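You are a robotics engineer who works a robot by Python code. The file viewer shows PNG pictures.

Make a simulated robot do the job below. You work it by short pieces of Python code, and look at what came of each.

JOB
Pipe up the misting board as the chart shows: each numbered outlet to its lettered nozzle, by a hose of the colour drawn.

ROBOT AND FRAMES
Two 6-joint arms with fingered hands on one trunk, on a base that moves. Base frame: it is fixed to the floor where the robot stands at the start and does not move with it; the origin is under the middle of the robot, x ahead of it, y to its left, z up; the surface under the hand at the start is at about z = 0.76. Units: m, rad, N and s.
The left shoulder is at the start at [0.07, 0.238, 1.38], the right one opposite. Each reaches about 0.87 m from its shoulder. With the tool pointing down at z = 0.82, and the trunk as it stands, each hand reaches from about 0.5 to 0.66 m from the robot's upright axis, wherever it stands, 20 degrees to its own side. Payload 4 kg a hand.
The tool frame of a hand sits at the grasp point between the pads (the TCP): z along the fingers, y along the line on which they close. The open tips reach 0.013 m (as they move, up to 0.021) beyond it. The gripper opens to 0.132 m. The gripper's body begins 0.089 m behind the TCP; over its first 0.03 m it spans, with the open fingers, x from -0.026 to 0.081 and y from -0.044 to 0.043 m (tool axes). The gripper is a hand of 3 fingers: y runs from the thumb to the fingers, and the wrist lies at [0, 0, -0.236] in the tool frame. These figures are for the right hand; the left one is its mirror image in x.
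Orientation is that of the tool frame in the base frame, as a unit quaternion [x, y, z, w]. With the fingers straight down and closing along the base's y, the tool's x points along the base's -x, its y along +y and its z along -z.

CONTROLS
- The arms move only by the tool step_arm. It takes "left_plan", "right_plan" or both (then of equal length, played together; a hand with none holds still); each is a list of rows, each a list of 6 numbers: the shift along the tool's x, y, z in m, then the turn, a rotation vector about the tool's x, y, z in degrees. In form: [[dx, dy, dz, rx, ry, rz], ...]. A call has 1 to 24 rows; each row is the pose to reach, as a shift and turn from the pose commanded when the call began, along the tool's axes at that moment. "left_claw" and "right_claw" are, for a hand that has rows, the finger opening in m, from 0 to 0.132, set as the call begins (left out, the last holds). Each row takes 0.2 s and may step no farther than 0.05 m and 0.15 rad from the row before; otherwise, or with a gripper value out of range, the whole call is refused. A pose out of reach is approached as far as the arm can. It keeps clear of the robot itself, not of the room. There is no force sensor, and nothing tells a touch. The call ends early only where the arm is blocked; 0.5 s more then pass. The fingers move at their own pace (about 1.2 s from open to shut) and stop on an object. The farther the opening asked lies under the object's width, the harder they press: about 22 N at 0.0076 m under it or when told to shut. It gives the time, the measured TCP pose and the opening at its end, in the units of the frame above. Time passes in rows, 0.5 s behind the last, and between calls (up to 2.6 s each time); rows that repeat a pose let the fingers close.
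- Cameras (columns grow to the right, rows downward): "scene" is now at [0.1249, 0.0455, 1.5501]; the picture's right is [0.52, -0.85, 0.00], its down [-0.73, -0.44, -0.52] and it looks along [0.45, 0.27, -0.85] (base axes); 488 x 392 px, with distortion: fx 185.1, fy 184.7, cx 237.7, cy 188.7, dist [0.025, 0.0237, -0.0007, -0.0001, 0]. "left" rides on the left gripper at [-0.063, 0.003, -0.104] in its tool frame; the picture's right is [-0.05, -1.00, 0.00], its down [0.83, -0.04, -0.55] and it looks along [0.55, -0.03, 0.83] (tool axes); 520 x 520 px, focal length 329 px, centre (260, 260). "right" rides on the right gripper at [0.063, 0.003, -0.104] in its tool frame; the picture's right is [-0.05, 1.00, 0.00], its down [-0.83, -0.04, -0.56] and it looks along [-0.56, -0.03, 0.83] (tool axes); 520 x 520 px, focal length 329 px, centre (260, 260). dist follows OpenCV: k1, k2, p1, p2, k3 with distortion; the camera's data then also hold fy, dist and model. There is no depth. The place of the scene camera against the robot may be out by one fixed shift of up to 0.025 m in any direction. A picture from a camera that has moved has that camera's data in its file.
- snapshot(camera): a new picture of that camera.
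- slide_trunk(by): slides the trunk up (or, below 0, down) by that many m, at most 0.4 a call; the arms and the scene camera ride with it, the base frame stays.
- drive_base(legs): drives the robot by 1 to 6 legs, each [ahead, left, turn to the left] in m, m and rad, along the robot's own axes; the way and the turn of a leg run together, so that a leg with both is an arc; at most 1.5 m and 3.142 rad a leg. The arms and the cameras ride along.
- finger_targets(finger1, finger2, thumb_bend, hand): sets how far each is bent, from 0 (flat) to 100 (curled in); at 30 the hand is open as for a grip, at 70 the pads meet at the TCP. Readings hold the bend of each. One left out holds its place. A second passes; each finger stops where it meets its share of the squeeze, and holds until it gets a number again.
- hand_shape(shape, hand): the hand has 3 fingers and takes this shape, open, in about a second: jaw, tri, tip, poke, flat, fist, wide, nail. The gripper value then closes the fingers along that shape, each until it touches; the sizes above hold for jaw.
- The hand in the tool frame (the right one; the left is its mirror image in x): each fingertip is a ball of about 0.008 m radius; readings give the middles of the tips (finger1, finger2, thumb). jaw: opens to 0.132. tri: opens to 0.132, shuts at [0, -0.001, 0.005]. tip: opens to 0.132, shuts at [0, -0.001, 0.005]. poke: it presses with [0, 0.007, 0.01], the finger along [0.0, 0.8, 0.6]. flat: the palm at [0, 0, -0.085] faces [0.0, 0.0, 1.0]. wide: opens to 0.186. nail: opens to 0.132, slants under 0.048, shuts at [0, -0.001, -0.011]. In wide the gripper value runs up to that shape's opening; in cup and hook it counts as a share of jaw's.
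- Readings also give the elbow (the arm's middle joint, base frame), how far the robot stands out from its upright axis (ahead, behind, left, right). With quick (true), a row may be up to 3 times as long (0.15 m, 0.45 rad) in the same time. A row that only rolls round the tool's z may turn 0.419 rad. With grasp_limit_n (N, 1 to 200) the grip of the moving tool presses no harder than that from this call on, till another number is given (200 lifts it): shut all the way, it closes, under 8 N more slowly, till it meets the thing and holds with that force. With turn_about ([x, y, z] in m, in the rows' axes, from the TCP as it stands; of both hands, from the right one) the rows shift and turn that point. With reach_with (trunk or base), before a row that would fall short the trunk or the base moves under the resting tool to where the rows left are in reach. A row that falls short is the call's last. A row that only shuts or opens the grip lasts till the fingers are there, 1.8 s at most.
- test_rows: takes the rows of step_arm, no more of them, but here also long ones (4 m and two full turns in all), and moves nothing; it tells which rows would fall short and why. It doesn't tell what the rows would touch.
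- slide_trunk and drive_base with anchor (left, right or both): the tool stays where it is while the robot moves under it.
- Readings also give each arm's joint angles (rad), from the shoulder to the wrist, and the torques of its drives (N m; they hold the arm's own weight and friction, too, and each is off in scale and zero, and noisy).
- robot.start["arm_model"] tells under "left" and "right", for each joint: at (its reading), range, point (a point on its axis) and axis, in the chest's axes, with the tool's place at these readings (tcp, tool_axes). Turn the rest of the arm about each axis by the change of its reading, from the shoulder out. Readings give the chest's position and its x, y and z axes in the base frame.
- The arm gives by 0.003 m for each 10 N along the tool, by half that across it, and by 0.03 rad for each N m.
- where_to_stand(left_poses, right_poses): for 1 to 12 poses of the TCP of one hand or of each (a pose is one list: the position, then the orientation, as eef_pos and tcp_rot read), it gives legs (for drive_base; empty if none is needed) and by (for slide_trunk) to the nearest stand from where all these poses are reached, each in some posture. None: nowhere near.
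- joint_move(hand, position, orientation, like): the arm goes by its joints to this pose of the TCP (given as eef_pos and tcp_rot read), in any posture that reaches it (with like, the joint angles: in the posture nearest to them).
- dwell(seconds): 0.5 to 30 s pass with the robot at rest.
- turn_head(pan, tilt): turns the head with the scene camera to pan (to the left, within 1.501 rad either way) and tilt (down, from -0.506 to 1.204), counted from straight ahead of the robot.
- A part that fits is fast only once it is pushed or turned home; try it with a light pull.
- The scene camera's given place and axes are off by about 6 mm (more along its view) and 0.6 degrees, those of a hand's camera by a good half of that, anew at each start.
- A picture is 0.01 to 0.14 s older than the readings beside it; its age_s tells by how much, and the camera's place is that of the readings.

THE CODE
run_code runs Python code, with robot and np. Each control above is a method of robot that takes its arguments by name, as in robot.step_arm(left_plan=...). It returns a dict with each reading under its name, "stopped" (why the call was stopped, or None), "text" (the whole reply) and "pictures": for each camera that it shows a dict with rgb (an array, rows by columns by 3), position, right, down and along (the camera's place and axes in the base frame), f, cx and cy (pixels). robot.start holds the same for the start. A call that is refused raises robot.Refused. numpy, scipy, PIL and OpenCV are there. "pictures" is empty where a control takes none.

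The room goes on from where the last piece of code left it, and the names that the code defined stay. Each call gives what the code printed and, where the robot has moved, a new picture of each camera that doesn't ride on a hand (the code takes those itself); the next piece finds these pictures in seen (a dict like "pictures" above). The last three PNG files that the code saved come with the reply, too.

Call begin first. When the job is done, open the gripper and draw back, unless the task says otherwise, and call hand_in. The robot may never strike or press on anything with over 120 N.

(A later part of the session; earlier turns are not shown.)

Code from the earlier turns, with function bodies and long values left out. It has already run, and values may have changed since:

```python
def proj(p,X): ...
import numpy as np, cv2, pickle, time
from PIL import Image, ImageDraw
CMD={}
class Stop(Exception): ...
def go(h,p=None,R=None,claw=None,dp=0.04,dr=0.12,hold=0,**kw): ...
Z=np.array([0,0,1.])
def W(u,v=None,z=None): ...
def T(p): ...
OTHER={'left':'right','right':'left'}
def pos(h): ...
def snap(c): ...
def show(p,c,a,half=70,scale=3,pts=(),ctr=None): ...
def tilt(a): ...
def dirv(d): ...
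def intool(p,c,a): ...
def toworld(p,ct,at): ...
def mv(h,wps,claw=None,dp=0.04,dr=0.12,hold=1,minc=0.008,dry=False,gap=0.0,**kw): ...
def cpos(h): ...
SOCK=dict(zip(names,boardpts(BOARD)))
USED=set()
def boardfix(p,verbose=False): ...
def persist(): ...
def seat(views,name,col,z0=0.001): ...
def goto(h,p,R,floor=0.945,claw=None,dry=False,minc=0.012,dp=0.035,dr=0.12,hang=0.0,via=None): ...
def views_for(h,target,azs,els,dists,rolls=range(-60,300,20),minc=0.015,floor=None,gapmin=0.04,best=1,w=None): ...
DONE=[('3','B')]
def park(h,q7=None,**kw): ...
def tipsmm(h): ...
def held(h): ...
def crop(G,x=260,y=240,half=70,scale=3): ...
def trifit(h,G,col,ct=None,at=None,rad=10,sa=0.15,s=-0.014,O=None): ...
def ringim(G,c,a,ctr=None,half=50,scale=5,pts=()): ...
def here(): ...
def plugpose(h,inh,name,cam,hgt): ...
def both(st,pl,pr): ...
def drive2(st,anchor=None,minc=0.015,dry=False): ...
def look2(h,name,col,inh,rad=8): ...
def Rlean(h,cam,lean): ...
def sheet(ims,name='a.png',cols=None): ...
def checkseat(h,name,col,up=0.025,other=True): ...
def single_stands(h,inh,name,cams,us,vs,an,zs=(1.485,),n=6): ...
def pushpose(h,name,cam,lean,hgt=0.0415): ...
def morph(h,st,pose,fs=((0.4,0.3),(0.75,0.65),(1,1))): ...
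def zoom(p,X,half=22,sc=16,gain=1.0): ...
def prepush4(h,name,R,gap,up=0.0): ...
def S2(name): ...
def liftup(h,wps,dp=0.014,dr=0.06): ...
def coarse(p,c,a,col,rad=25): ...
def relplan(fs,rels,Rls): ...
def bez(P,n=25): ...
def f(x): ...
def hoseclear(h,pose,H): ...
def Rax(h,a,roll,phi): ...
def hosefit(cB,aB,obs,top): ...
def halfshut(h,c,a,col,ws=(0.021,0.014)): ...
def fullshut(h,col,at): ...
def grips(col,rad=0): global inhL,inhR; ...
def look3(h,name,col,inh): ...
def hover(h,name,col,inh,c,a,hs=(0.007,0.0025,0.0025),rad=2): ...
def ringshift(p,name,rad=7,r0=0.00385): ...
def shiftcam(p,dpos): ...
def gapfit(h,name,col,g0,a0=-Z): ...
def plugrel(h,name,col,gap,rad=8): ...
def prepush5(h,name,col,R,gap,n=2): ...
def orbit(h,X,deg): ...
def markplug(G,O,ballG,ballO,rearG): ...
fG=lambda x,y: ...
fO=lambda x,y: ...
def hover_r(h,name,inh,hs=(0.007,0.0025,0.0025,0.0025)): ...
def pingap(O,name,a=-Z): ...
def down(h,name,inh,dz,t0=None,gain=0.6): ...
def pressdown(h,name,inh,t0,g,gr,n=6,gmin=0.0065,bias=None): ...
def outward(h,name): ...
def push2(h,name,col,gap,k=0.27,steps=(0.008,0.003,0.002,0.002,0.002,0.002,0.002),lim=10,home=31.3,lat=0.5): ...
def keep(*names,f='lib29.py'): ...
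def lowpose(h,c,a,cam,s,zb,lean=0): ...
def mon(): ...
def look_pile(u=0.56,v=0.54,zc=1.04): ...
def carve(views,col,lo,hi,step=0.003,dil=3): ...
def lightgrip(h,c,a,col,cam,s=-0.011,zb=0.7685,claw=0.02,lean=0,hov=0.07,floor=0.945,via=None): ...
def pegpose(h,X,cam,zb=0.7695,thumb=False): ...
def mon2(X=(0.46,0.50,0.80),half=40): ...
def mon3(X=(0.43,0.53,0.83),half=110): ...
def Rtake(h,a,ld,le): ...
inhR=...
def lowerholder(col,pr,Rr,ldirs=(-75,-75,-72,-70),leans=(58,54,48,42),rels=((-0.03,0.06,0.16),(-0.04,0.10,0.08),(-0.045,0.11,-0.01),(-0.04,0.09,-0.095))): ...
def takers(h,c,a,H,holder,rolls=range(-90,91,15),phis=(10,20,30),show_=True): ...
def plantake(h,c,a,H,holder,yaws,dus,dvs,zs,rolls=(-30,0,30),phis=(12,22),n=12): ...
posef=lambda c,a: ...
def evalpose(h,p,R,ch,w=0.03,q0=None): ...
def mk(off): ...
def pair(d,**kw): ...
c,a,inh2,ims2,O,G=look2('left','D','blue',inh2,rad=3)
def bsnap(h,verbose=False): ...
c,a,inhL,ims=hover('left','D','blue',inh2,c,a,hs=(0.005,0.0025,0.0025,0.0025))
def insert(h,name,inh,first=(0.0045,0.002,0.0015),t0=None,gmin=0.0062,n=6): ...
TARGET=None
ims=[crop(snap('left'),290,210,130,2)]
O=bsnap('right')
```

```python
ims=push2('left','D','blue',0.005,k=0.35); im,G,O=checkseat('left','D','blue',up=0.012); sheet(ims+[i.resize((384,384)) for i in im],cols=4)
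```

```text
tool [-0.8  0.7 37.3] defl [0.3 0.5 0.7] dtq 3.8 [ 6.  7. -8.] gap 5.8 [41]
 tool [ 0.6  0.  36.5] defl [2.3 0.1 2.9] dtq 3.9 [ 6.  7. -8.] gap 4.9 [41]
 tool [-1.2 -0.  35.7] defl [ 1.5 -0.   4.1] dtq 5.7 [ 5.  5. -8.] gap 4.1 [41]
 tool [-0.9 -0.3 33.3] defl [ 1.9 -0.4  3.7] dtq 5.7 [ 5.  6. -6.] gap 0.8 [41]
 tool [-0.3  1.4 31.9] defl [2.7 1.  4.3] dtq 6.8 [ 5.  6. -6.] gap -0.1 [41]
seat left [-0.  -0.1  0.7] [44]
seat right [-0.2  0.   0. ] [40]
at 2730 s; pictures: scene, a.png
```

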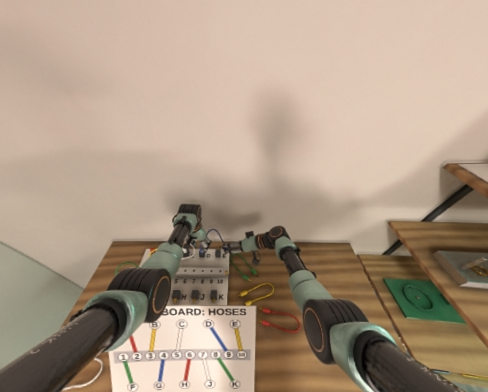

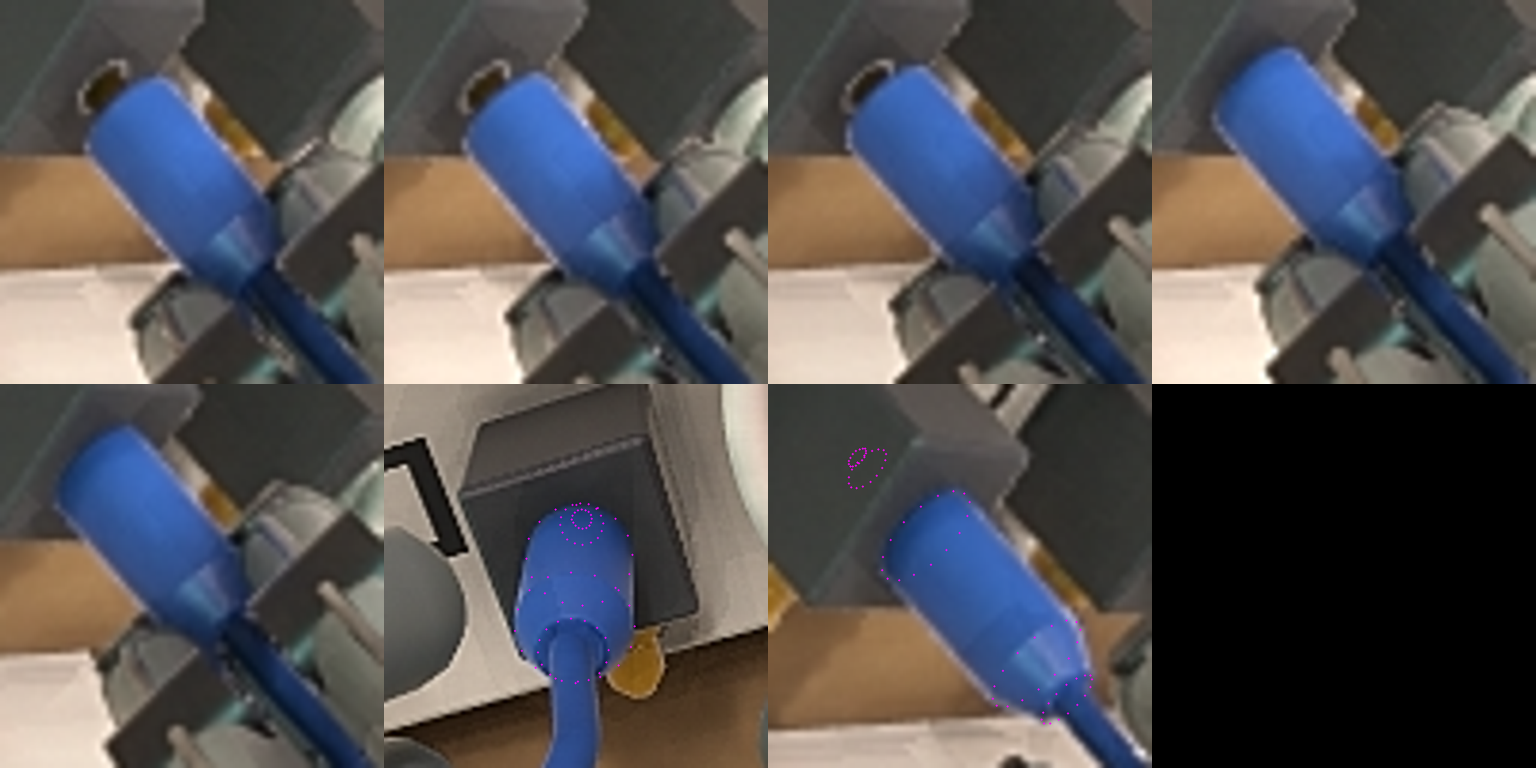

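```python
USED.add('D')
mv('left',[(cpos('left')+dirv(170)*0.03+[0,0,0.025],None),(cpos('left')+dirv(160)*0.04+[0,0.01,0.14],None)],dp=0.012,hold=0,minc=0.003)
GR=snap('right'); c_,a_,info=trifit('right',GR,'blue',*inhR); print(info,tipsmm('right')); inhR=intool(GR,c_,a_); sheet([show(GR,c_,a_,62,4),Image.fromarray(GR['rgb'])])
S9=single_stands('right',inhR,'9',(-112,-130),(0.15,0.18,0.21),(0.07,0.12,0.17,0.22),(0,15,30))
S9.sort(key=lambda s:-min(s[2],s[3]*5))
for s in S9[:14]: print(s[:6],s[6].round(2))
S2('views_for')
```

```text
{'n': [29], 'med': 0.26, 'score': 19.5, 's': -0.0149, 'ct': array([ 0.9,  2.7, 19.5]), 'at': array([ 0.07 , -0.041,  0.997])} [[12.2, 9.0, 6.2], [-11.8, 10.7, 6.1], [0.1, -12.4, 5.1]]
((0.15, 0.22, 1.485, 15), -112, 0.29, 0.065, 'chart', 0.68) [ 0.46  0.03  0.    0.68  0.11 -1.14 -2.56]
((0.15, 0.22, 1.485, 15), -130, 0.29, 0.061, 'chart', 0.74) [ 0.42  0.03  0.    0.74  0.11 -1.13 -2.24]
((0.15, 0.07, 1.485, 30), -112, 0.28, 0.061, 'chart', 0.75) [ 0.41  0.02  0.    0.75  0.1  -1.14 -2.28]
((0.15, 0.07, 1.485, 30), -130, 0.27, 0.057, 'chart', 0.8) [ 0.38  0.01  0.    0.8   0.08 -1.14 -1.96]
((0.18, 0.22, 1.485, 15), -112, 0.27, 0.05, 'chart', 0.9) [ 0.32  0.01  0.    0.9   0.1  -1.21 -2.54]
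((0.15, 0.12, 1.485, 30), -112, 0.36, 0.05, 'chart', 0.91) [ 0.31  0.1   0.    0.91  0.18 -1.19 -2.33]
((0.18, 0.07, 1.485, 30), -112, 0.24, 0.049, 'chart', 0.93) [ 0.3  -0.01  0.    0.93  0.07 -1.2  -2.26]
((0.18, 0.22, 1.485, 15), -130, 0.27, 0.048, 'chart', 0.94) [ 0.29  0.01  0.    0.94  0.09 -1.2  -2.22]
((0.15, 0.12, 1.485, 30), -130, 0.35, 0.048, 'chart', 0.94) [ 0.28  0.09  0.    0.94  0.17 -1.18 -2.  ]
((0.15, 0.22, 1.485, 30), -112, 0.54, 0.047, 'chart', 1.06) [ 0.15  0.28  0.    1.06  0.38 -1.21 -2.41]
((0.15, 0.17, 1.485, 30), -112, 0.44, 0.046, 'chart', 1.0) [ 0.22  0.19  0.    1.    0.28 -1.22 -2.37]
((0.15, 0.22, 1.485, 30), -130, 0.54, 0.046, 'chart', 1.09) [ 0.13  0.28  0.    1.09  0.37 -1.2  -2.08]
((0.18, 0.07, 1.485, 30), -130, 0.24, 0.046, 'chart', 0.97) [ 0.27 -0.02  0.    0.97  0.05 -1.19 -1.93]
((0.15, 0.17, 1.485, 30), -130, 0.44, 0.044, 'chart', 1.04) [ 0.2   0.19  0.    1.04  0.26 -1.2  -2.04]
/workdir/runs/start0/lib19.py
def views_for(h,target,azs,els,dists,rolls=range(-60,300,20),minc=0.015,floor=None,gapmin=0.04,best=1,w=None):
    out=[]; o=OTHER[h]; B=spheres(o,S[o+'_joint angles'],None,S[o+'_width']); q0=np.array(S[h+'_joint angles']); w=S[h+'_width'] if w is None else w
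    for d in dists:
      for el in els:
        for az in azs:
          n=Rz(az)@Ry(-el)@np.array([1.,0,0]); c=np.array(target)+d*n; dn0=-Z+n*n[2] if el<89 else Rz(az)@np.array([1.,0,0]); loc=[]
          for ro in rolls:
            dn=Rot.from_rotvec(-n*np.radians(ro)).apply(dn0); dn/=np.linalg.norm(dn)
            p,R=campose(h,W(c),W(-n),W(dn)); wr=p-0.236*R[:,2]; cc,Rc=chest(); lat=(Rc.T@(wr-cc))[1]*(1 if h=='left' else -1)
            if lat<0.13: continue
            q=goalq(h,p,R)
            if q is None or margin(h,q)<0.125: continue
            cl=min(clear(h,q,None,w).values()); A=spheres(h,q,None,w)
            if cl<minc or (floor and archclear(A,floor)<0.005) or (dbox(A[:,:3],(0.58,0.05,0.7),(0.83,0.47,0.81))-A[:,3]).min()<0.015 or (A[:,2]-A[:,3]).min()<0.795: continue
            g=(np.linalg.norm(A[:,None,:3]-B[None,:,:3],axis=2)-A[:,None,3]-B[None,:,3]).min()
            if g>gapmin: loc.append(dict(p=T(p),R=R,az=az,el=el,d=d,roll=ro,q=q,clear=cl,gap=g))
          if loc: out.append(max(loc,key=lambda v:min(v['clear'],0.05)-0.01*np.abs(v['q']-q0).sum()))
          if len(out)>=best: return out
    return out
at 2733 s; pictures: scene, a.png
```

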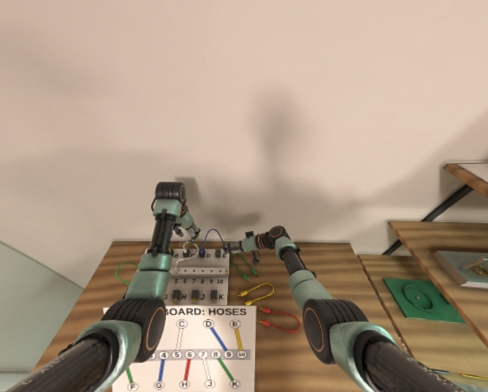

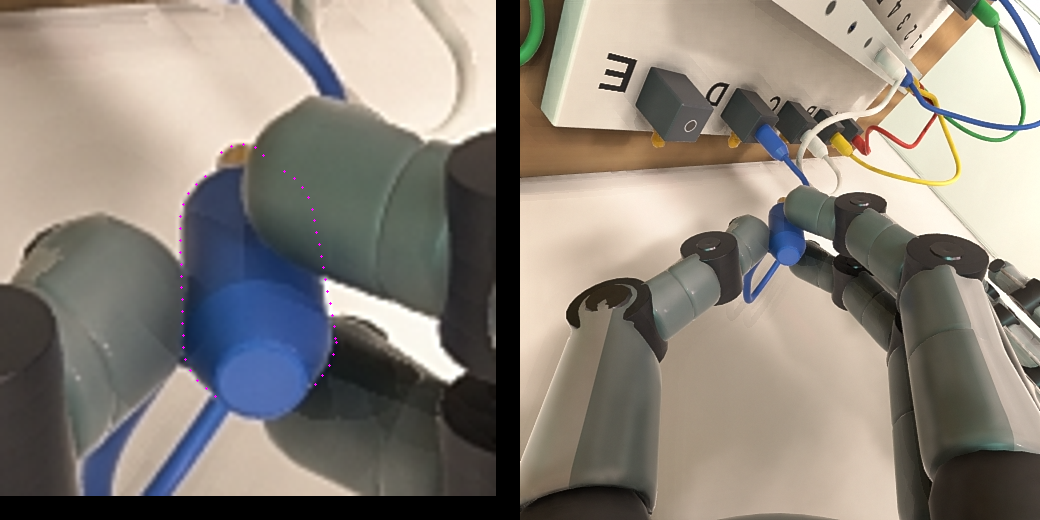

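```python
park('left'); CAM_=-118
P9=plugpose('right',inhR,'9',CAM_,0.05); P9=(P9[0]+[0.004,-0.008,0],P9[1]); print(P9[0])
morph('right',(0.15,0.08,1.485,30),P9)
GR=snap('right'); c_,a_,info=trifit('right',GR,'blue',*inhR); print(info,tipsmm('right')); inhR=intool(GR,c_,a_)
vs=views_for('left',SOCK['9']+[0,0,0.015],[105,115,125,135],[25,32,40],[0.26,0.30,0.34,0.40],floor=0.945,best=8,rolls=range(-180,180,20))
for v in vs: print({k:(round(float(v[k]),3)) for k in('az','el','d','roll','clear','gap')},v['p'])
sheet([Image.fromarray(GR['rgb']).resize((780,780))])
```

```text
[0.7111 0.1175 0.8885]
drive turn (np.float64(0.066), ('left', 'chart'))
at [ 0.19   0.036  1.458 12.089]
drive turn (np.float64(0.06), ('left', 'chart'))
at [ 0.166  0.06   1.47  22.288]
drive turn (np.float64(0.063), ('right', 'chart'))
at [ 0.151  0.081  1.482 29.794]
{'n': [33], 'med': 0.24, 'score': 24.6, 's': -0.0148, 'ct': array([ 0.9,  2.7, 19.4]), 'at': array([ 0.064, -0.039,  0.997])} [[12.2, 9.0, 6.2], [-11.8, 10.7, 6.1], [0.1, -12.4, 5.1]]
{'az': 105.0, 'el': 40.0, 'd': 0.4, 'roll': -40.0, 'clear': 0.031, 'gap': 0.161} [0.6565 0.3299 0.9993]
at 2755 s; pictures: scene, a.png
```

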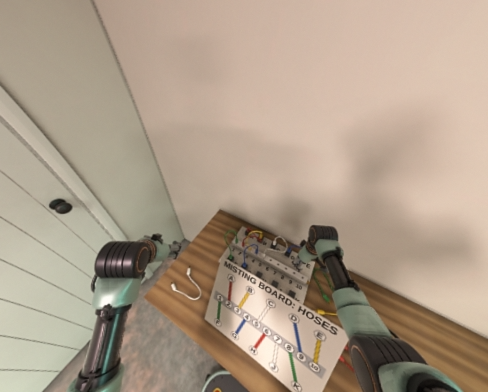

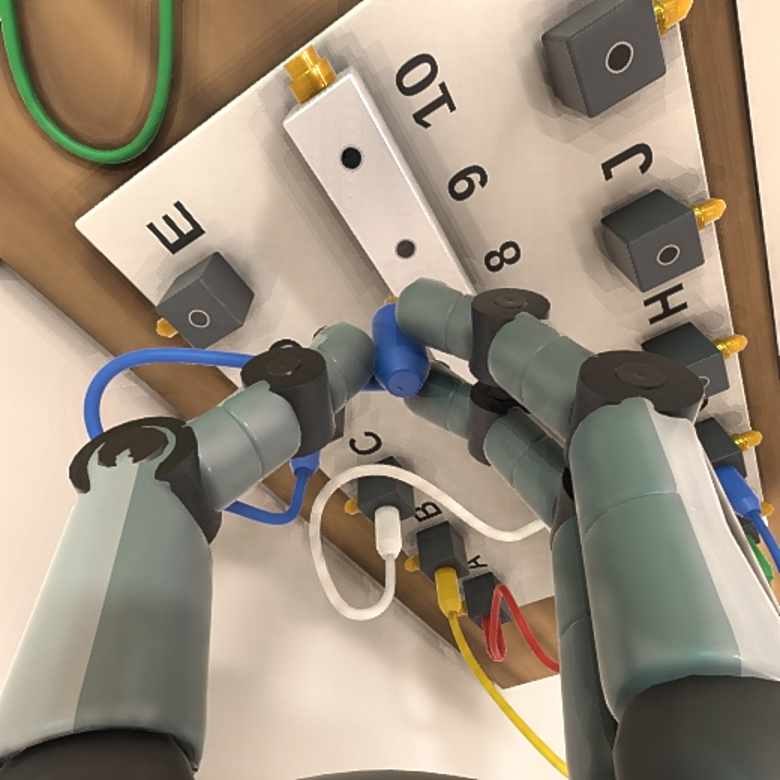

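```python
vs2=views_for('left',SOCK['9']+[0,0,0.015],[95,100,110],[28,34],[0.36,0.42,0.46],floor=0.94,best=4,rolls=range(-180,180,15))
for v in vs2: print({k:(round(float(v[k]),3)) for k in('az','el','d','roll','clear','gap')},v['p'])
v=(vs2+vs)[0]; goto('left',v['p'],v['R'],claw=0.10,floor=0.94); go('left',hold=1)
P9=plugpose('right',inhR,'9',CAM_,0.014); mv('right',[P9],dp=0.008,dr=0.04,hold=3,minc=0.003)
c,a,inh2,ims,O,G=look3('right','9','blue',inhR); c,a,inh2,ims2,O,G=look2('right','9','blue',inh2,rad=3); sheet(ims+ims2+[Image.fromarray(G['rgb']),Image.fromarray(O['rgb'])],cols=3)
```

```text
{'az': 95.0, 'el': 34.0, 'd': 0.42, 'roll': -105.0, 'clear': 0.08, 'gap': 0.2} [0.6886 0.3735 0.9814]
{'az': 100.0, 'el': 34.0, 'd': 0.42, 'roll': -90.0, 'clear': 0.052, 'gap': 0.196} [0.6683 0.3704 0.9827]
{'az': 100.0, 'el': 28.0, 'd': 0.46, 'roll': -165.0, 'clear': 0.073, 'gap': 0.247} [0.6517 0.4214 0.9709]
{'az': 110.0, 'el': 28.0, 'd': 0.46, 'roll': -135.0, 'clear': 0.035, 'gap': 0.246} [0.605  0.4088 0.9714]
tip [-1.8 -1.4 15.2] tilt 5.5 [-0.044 -0.085 -0.995] inh [ 2.1  2.7 17.9] [ 0.16 -0.04  0.99] t-cmd [-0.8  0.9 -0.3] 28.5 5 6
tip [-0.8  1.  12.8] tilt 2.1 inh [ 0.5  2.7 20.3] [ 0.1  -0.03  0.99] t-cmd [-0.8  0.9 -0.3] 28.9 [ 0.1 -0.6  0.2 -0.2  0.1  0.1] 5 6
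at 2766 s; pictures: scene, a.png
```

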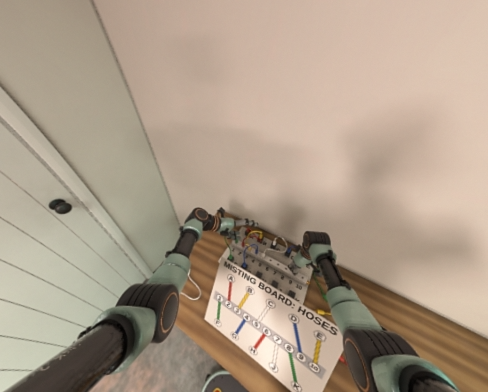

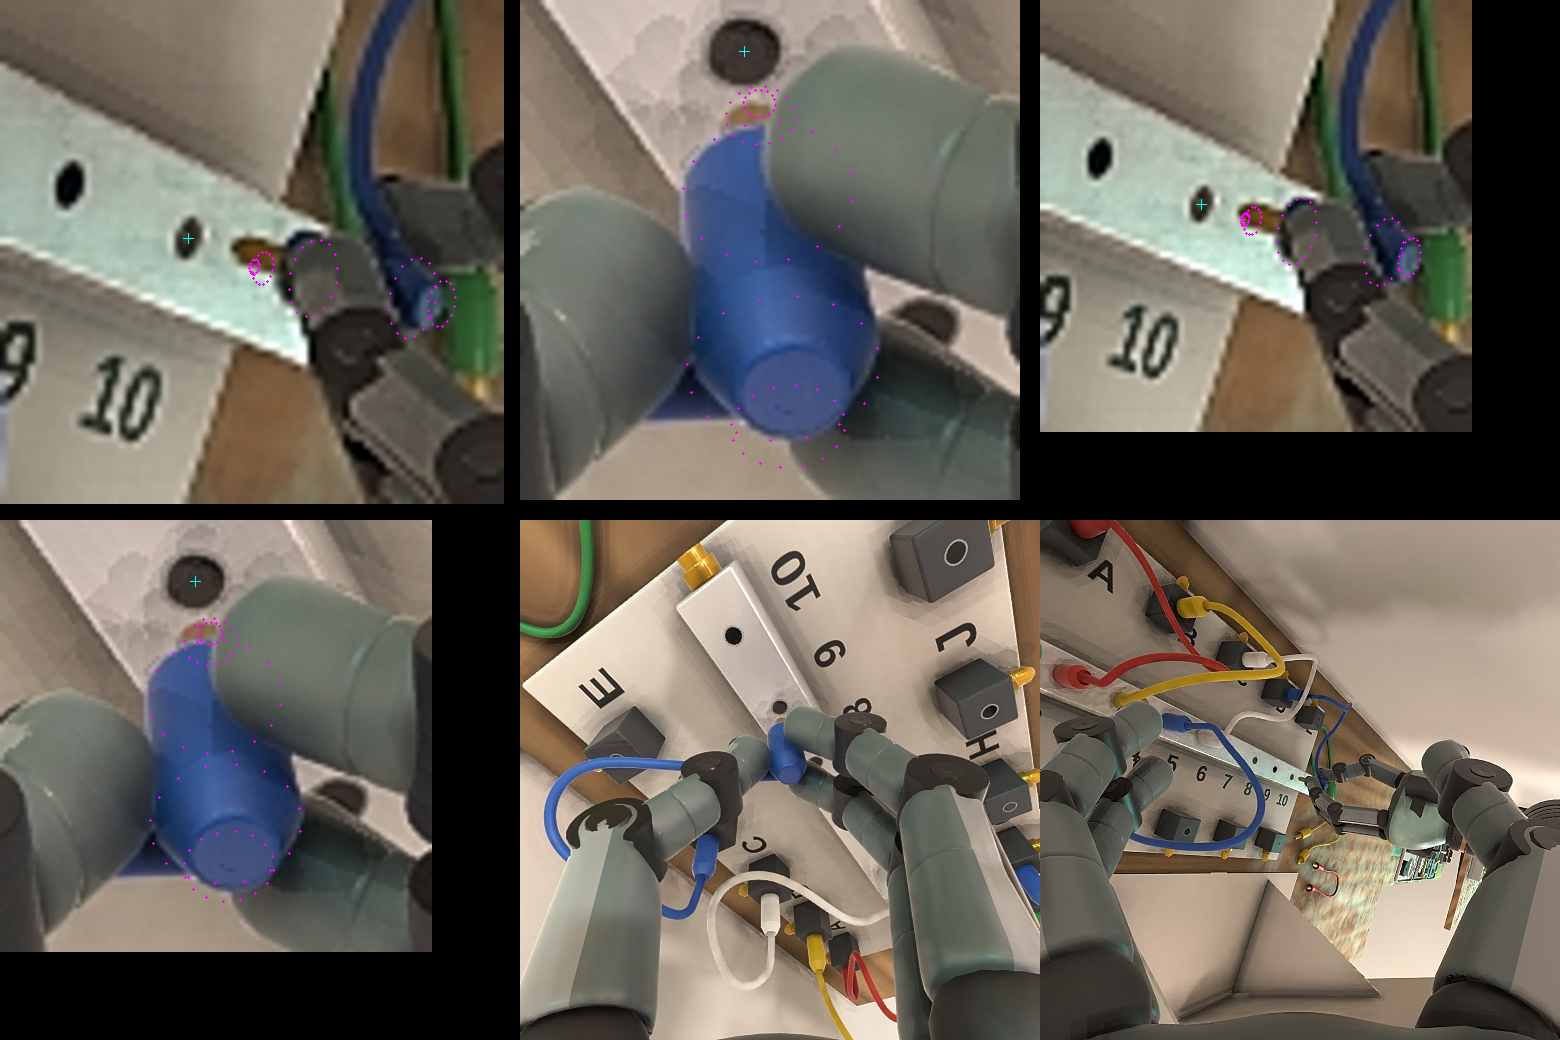

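```python
def marks(h,name):
    global MG,MO,Mm
    MG=bsnap(h); MO=bsnap(OTHER[h]); Mm=proj(MO,W(SOCK[name]+[0,0,0.018]))[0].astype(int); sheet([crop(MG,260,228,50,8),crop(MO,Mm[0],Mm[1],25,16)])
def marked(name,ballG,ballO,rearG):
    fG=lambda x,y:(210+x/8-0.5,178+y/8-0.5); fO=lambda x,y:(Mm[0]-25+(x-800)/16-0.5,Mm[1]-25+y/16-0.5)
    c,a=markplug(MG,MO,fG(*ballG),fO(*ballO),fG(*rearG)); inh=intool(MG,c,a); print('tip',((c+0.0138*a-SOCK[name])*1000).round(1),tilt(a),(inh[0]*1000).round(1),inh[1].round(3)); return c,a,inh
marks('right','9')
```

```text
at 2766 s; pictures: a.png
```

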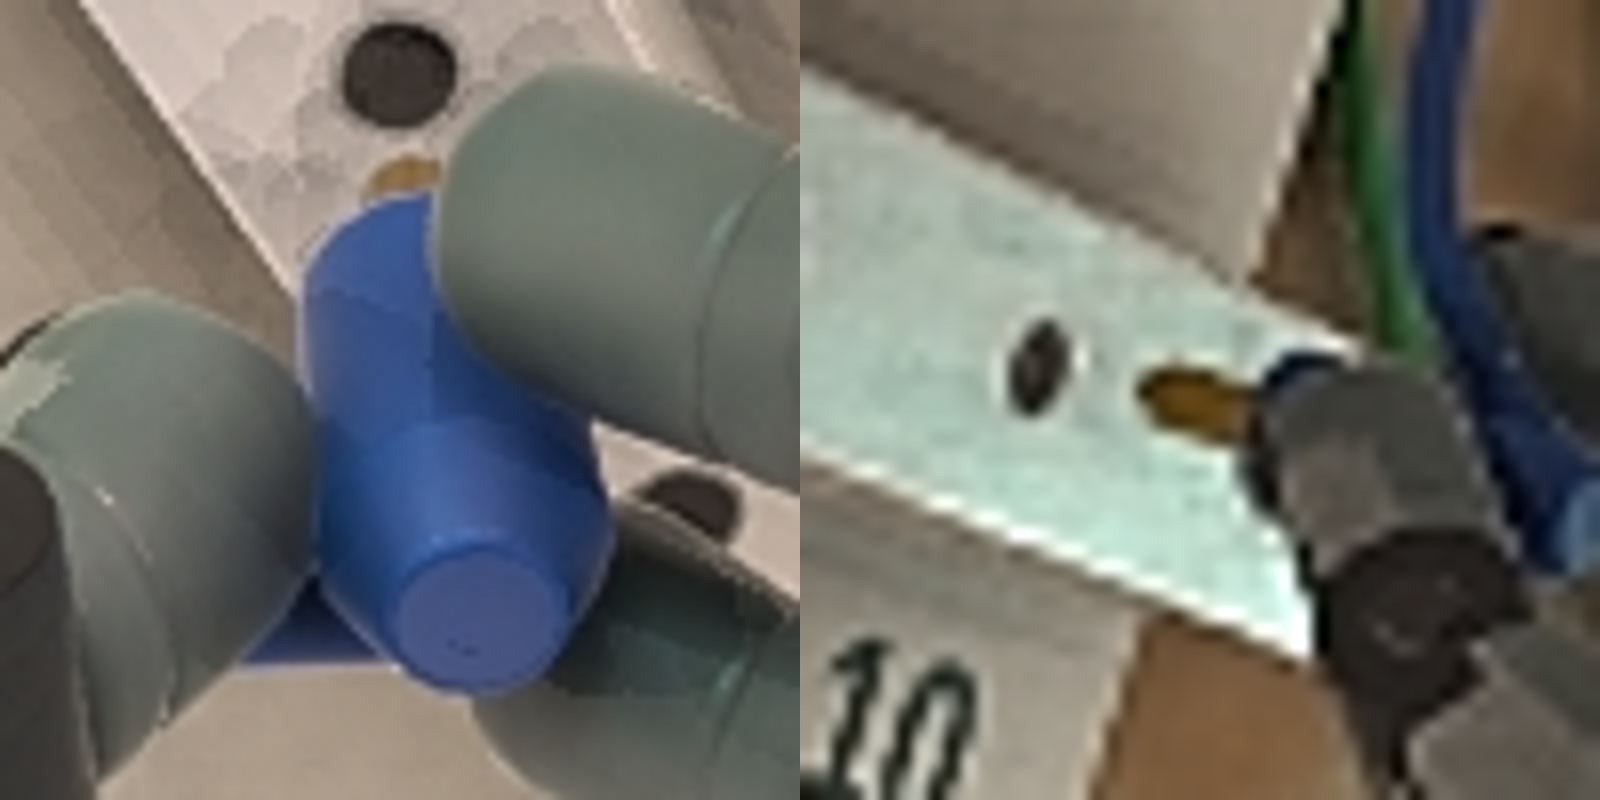

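```python
c,a,inhR=marked('9',(414,205),(1175,395),(481,620)); c,a,ims=hover_r('right','9',inhR); sheet(ims)
```

```text
res [array([-0.3,  0.2]), array([-0.1,  0.1])]
tip [ 0.6  1.1 11.4] (np.float64(2.4), np.float64(-40.0)) [ 0.2  2.2 21.8] [ 0.075 -0.075  0.994]
tip [ 1.  -0.1  7.4] 0.3 ['9', '10', 'E', 'H', 'J', 'K']
tip [-1.   0.7  2. ] 0.3 ['10', 'E', 'H', 'J', 'K']
tip [0.8 0.  1.7] 0.4 ['10', 'E', 'H', 'J', 'K']
tip [-0.1  0.2  3.3] 0.3 ['10', 'E', 'H', 'J', 'K']
at 2770 s; pictures: scene, a.png
```

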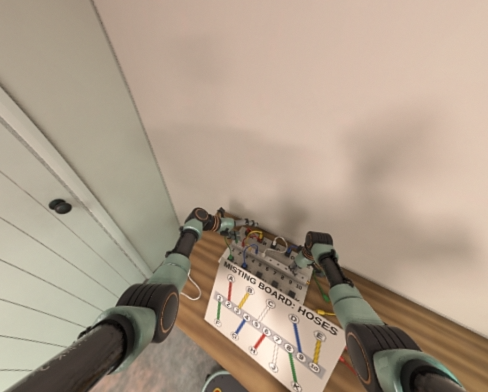

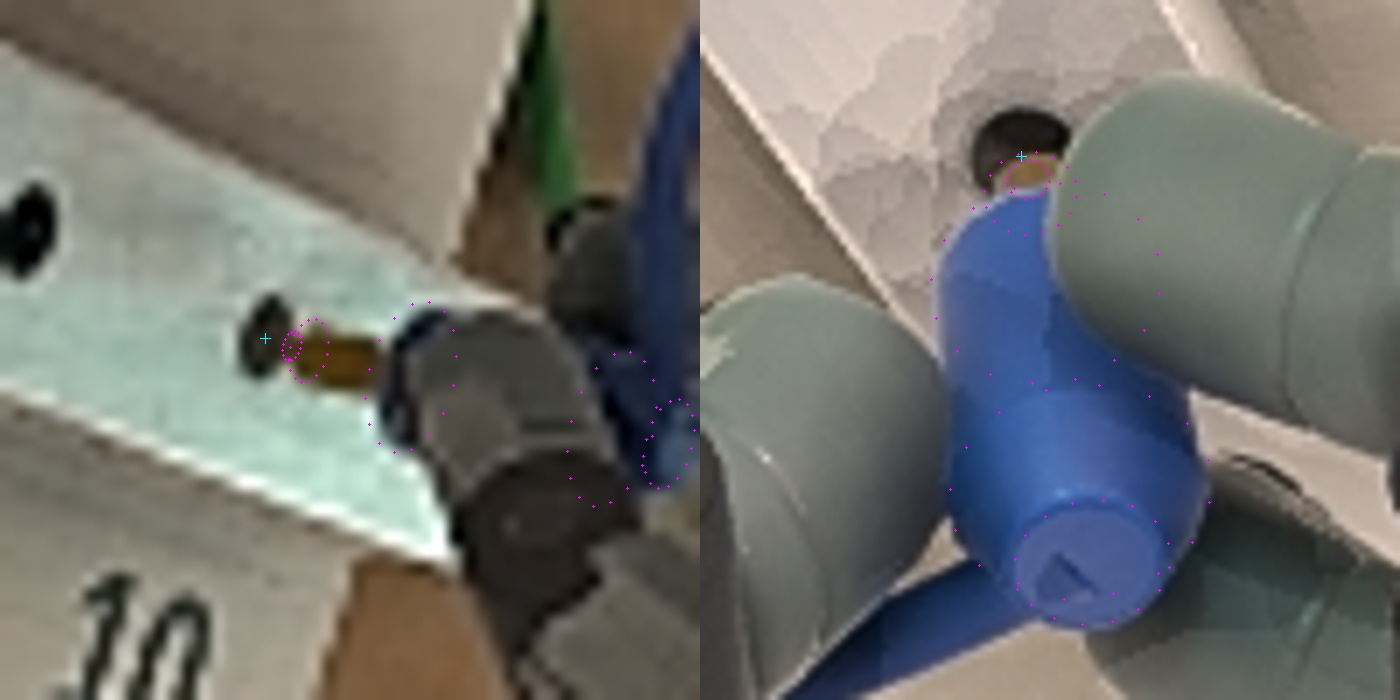

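```python
def slipof(G,G0,inh):
    """axial slip (m, >0: pushed back into the hand) from the shift of the plug's rear in the hand's picture"""
    c,a=toworld(G0,*inh); m=proj(G0,W(c-0.025*a))[0]; d=(proj(G0,W(c-0.027*a))[0]-proj(G0,W(c-0.026*a))[0]); x,y=int(m[0]),int(m[1])
    f=lambda p:cv2.resize(p['rgb'][y-45:y+45,x-45:x+45].astype(np.float32),None,fx=3,fy=3,interpolation=cv2.INTER_CUBIC)
    A,B=f(G0),f(G); t=A[135-42:135+48,135-39:135+39]; r=cv2.matchTemplate(B,t,cv2.TM_CCOEFF_NORMED); i,j=np.unravel_index(r.argmax(),r.shape); s=np.array([j-(135-39),i-(135-42)])/3
    return s[1]/d[1]*0.001,s[0],r.max()
def insert2(h,name,inh,first=(0.0045,0.002,0.0015),gmin=0.0058,n=6):
    G0=bsnap(h); c,a=toworld(G0,*inh); t0=T(G0['tool'][0])-(c+0.0138*a-SOCK[name])*[1,1,0]; ims=[]; g0=c[2]-SOCK[name][2]
    def step(dz):
        gp,gr,im=down(h,name,inh,dz,t0 if len(G0['holes'])>=2 else None); sl,sx,q=slipof(snap(h),G0,inh); print('    slip %.1f side %.1f px (%.2f) -> gap %.1f'%(sl*1000,sx,q,(gr+sl)*1000)); return gr+sl,gr,sl,im
    for dz in first:
        g0,gr,sl,ims=step(dz)
        if g0<0.0105 or sl>0.0012: break
    if g0>0.0125: sheet(ims); raise Stop('not in')
    go(h,claw=0.0022,hold=2,grasp_limit_n=11); print('firm',tipsmm(h)); stall=0
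    for k in range(n):
        gp=g0; g0,gr,sl,im=step(0.0017); ims=ims[:2]+ims[2:][-4:]+im; stall=stall+1 if gp-g0<0.0005 else 0
        if g0<gmin or stall>=2 or held(h)<0.014 or gr<-0.001: break
    return g0,ims
g,ims=insert2('right','9',inhR); sheet(ims,cols=4)
```

```text
gap 13.8 (0.67) rigid [-0.1 -1.  11.7] tq 6.37 [  9.   10.7 -12.4] ['10', 'E', 'H', 'J', 'K']
    slip 0.0 side 0.0 px (0.98) -> gap 11.7
gap 12.0 (0.66) rigid [-0.4 -0.1 10.4] tq 5.9 [  9.   10.7 -12.4] ['10', 'E', 'H', 'J', 'K']
    slip 0.0 side 0.7 px (0.97) -> gap 10.4
firm [[11.6, 8.1, 5.2], [-11.8, 8.8, 4.7], [0.1, -9.9, 3.7]]
gap 11.4 (0.64) rigid [0.2 0.  9.2] tq 5.91 [ 8.1  8.8 -9.9] ['10', 'E', 'H', 'J', 'K']
    slip 1.2 side 2.7 px (0.90) -> gap 10.4
gap 10.4 (0.66) rigid [ 0.4 -0.1  7.9] tq 5.19 [ 8.1  8.8 -9.9] ['10', 'E', 'H', 'J', 'K']
    slip 1.4 side 3.0 px (0.91) -> gap 9.3
gap 9.4 (0.65) rigid [0.4 0.3 7.1] tq 4.89 [ 8.1  8.8 -9.9] ['10', 'E', 'H', 'J', 'K']
    slip 1.6 side 3.0 px (0.91) -> gap 8.7
gap 8.0 (0.62) rigid [ 0.3 -0.1  5.2] tq 5.33 [ 8.1  8.8 -9.9] ['10', 'E', 'H', 'J', 'K']
    slip 1.4 side 3.0 px (0.91) -> gap 6.6
gap 6.6 (0.45) rigid [0.6 0.4 3.8] tq 4.41 [ 8.1  8.8 -9.9] ['10', 'E', 'H', 'J', 'K']
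    slip 1.8 side 3.0 px (0.92) -> gap 5.6
at 2776 s; pictures: scene, a.png
```

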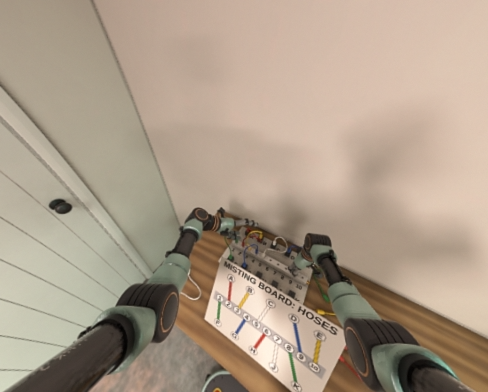

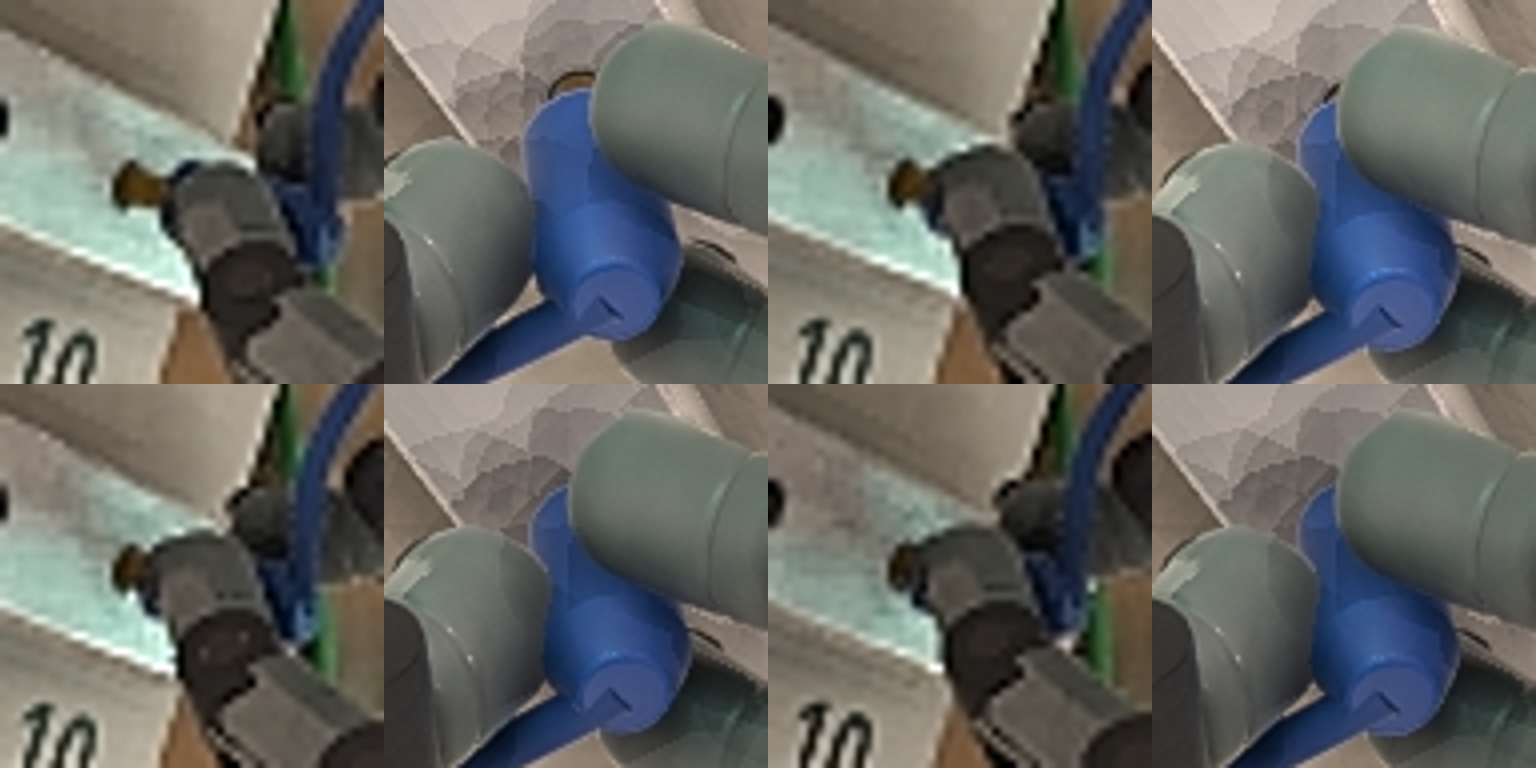

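```python
mv('right',[(cpos('right')+[0,0,-0.001],None)],dp=0.002,hold=2,minc=0.003); mv('right',[(cpos('right')+[0,0,0.0015],None)],dp=0.002,hold=1,minc=0.003)
go('right',claw=0.02,hold=2,grasp_limit_n=200); ims=[Image.fromarray(snap('right')['rgb'])]
mv('right',[(cpos('right')+[0,0,0.018],None)],dp=0.005,hold=2,minc=0.003); G=bsnap('right'); O=bsnap('left'); print(seat([G,O],'9','blue',0.005)[0]-SOCK['9']); ims.append(Image.fromarray(G['rgb']))
R=Rlean('right',-118,0); prepush4('right','9',R,0.0055); G=bsnap('right'); O=bsnap('left')
sheet(ims+[ringim(G,SOCK['9']+[0,0,0.0055],-Z,half=65,scale=4),zoom(O,SOCK['9']+[0,0,0.025],half=32,sc=8)],cols=2)
```

```text
[-0.0001  0.0001  0.0053]
tips [[12.1, 5.6, 3.0], [-11.9, 5.7, 3.7], [-0.2, -6.7, 3.1]]
at 2784 s; pictures: scene, a.png
```

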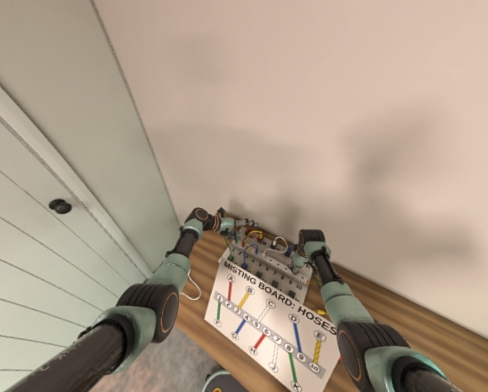

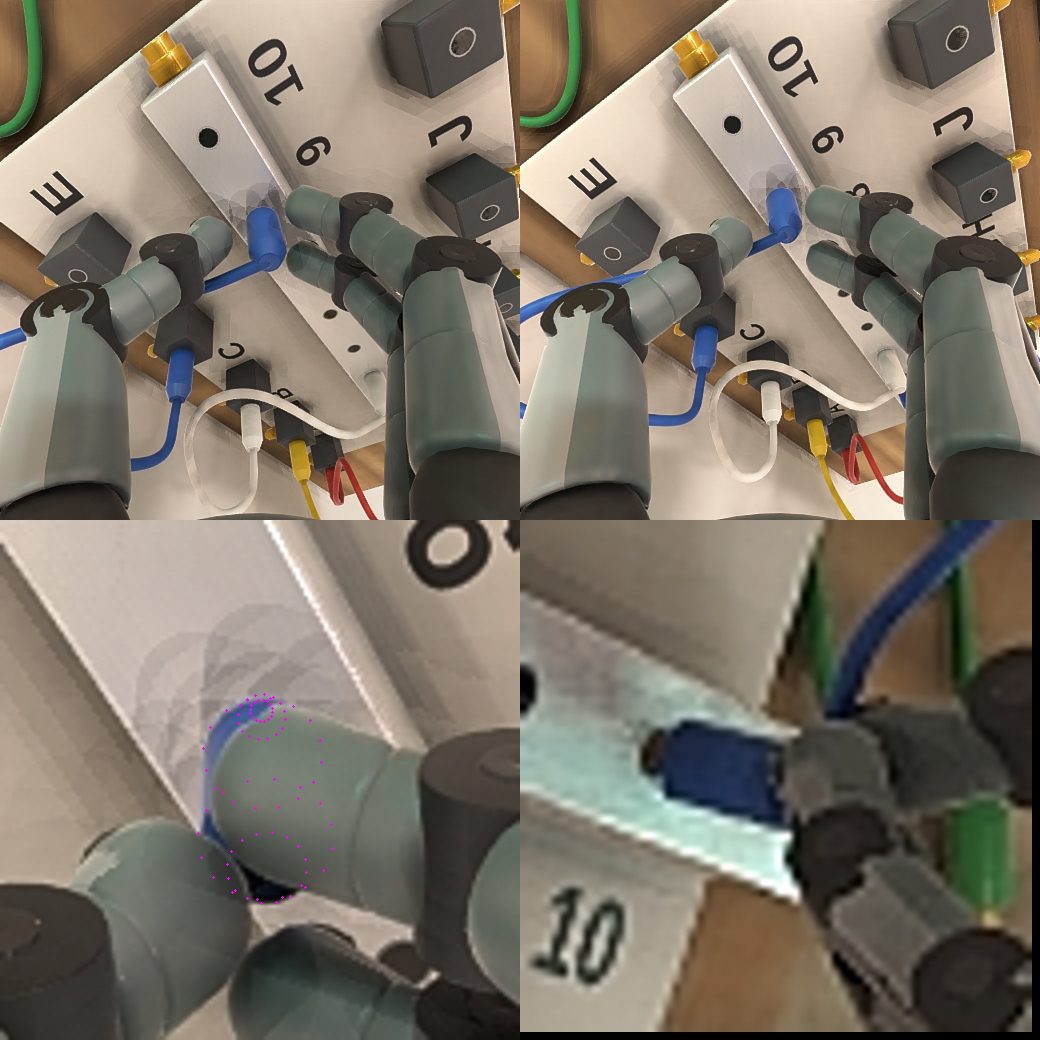

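```python
ims=push2('right','9','blue',0.004,k=0.3); im,G,O=checkseat('right','9','blue',up=0.02); sheet(ims+[i.resize((384,384)) for i in im],cols=4)
```

```text
tool [ 0.9 -0.3 38.3] defl [1.7 0.1 1.3] dtq 2.0 [ 6.  6. -8.] gap 5.2 [11]
 tool [ 0.6 -0.5 38. ] defl [2.6 0.3 4. ] dtq 4.3 [ 6.  7. -6.] gap 4.9 [10]
 tool [-0.5  0.2 35.2] defl [2.3 1.  3.2] dtq 4.0 [  6.   5. -11.] gap 4.9 [10]
 tool [-0.6  0.1 34.8] defl [2.5 1.3 4.8] dtq 4.8 [  6.   5. -11.] gap 5.1 [10]
 tool [-0.6  0.1 33.6] defl [2.7 1.7 5.6] dtq 7.2 [  6.   4. -11.] gap 4.2 [10]
 tool [ 1.2 -1.4 31.9] defl [4.7 0.5 5.9] dtq 7.2 [ 7.  8. -5.] gap 0.2 [10]
seat right [-0.   0.1 -0. ] [41]
seat left [0.  0.  0.2] [21]
at 2795 s; pictures: scene, a.png
```

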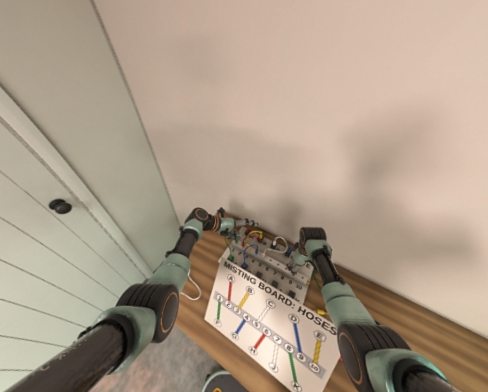

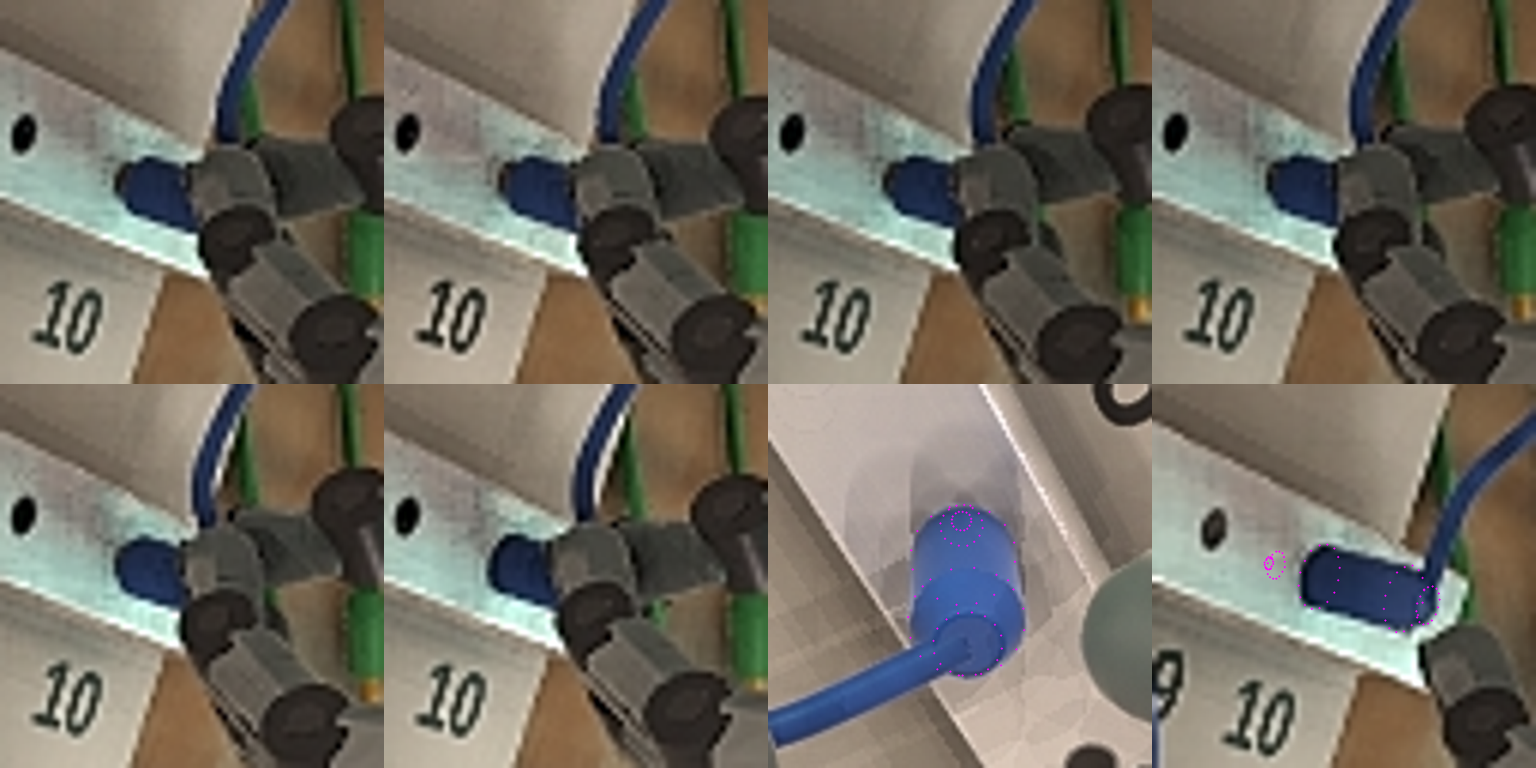

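```python
USED.add('9'); DONE.append(('9','D')); persist()
print(USED,DONE)
mv('right',[(cpos('right')+dirv(-125)*0.02+np.array([0,0,0.03]),None),(cpos('right')+dirv(-125)*0.04+np.array([0,0,0.12]),None)],dp=0.012,minc=0.003)
print(here(),pos('right'),pos('left'))
import inspect
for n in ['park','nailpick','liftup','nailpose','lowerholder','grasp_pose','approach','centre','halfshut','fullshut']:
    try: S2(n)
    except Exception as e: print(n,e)
```

```text
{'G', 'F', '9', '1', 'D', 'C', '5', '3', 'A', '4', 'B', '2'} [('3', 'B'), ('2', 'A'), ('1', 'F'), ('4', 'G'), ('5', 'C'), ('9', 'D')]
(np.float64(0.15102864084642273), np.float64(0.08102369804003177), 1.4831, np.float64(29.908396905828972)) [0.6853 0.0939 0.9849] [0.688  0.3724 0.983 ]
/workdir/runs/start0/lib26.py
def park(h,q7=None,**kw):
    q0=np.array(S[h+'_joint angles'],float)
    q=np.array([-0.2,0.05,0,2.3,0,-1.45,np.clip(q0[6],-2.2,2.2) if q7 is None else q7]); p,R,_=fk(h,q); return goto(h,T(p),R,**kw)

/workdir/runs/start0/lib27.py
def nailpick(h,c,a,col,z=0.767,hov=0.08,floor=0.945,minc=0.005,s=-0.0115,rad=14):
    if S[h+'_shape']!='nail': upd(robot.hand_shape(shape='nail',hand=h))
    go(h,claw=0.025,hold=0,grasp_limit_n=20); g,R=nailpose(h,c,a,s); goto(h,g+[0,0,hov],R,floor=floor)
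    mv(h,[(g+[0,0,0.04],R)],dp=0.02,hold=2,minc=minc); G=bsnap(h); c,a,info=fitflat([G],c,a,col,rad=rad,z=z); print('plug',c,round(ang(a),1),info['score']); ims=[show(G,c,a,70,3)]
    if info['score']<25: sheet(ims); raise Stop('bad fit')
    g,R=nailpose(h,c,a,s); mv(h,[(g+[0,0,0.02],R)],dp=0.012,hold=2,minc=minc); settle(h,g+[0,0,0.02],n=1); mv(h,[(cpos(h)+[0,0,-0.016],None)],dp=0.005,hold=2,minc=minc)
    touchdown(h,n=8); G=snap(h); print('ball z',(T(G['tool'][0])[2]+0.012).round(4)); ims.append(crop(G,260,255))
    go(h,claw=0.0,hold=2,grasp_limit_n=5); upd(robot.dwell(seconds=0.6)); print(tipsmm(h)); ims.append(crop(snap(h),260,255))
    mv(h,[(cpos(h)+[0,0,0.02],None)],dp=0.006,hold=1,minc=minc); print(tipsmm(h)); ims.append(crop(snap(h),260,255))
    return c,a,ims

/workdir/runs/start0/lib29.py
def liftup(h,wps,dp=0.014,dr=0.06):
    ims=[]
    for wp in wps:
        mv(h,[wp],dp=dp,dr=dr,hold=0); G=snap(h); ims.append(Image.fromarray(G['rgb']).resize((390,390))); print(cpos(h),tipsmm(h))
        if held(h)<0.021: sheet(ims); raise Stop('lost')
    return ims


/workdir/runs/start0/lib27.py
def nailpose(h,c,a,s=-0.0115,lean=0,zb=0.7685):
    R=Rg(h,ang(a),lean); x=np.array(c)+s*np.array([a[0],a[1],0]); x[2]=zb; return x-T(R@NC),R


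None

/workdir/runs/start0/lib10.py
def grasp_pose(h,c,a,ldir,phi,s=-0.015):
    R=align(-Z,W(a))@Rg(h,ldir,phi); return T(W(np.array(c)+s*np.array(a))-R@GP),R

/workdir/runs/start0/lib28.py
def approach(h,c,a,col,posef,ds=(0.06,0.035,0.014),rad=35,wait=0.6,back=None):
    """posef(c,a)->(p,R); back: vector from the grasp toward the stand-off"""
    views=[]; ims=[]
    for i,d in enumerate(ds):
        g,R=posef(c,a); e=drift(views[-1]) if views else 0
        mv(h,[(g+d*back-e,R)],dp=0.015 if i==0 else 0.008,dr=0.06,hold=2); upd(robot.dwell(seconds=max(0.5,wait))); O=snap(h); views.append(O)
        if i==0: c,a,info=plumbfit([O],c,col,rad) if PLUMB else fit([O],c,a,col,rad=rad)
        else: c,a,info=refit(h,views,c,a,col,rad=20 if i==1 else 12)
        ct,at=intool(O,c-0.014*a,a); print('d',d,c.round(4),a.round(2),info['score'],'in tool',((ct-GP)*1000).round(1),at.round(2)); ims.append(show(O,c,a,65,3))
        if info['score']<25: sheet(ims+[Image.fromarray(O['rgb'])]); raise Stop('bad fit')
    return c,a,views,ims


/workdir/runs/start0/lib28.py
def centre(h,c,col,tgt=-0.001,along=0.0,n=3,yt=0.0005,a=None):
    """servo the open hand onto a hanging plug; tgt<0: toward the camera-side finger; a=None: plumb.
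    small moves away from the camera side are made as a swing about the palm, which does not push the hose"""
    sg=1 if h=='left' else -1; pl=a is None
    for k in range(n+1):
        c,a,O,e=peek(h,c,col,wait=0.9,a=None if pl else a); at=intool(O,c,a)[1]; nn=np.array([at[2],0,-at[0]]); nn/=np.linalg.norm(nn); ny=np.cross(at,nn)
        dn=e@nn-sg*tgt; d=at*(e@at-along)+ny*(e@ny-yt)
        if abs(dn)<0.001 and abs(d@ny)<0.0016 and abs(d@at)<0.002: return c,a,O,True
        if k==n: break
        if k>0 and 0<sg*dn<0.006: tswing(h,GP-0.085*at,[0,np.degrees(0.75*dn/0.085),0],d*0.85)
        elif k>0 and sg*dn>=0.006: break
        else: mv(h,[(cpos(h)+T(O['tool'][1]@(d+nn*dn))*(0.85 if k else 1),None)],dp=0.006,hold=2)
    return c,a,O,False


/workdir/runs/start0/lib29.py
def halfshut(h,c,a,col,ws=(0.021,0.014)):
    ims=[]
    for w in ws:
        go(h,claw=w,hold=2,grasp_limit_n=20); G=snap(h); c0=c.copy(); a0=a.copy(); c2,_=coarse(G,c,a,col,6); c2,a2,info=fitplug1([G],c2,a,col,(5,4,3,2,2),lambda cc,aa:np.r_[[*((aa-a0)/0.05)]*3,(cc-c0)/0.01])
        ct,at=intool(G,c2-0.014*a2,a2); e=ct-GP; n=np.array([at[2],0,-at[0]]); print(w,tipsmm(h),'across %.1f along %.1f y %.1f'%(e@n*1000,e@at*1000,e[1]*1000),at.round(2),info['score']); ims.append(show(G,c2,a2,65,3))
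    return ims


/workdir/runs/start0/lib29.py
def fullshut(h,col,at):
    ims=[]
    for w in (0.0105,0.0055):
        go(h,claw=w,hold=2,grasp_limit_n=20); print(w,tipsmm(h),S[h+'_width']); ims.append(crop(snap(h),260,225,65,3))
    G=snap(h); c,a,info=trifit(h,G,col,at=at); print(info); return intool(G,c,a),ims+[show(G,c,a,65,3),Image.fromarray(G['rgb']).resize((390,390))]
at 2798 s; pictures: scene
```

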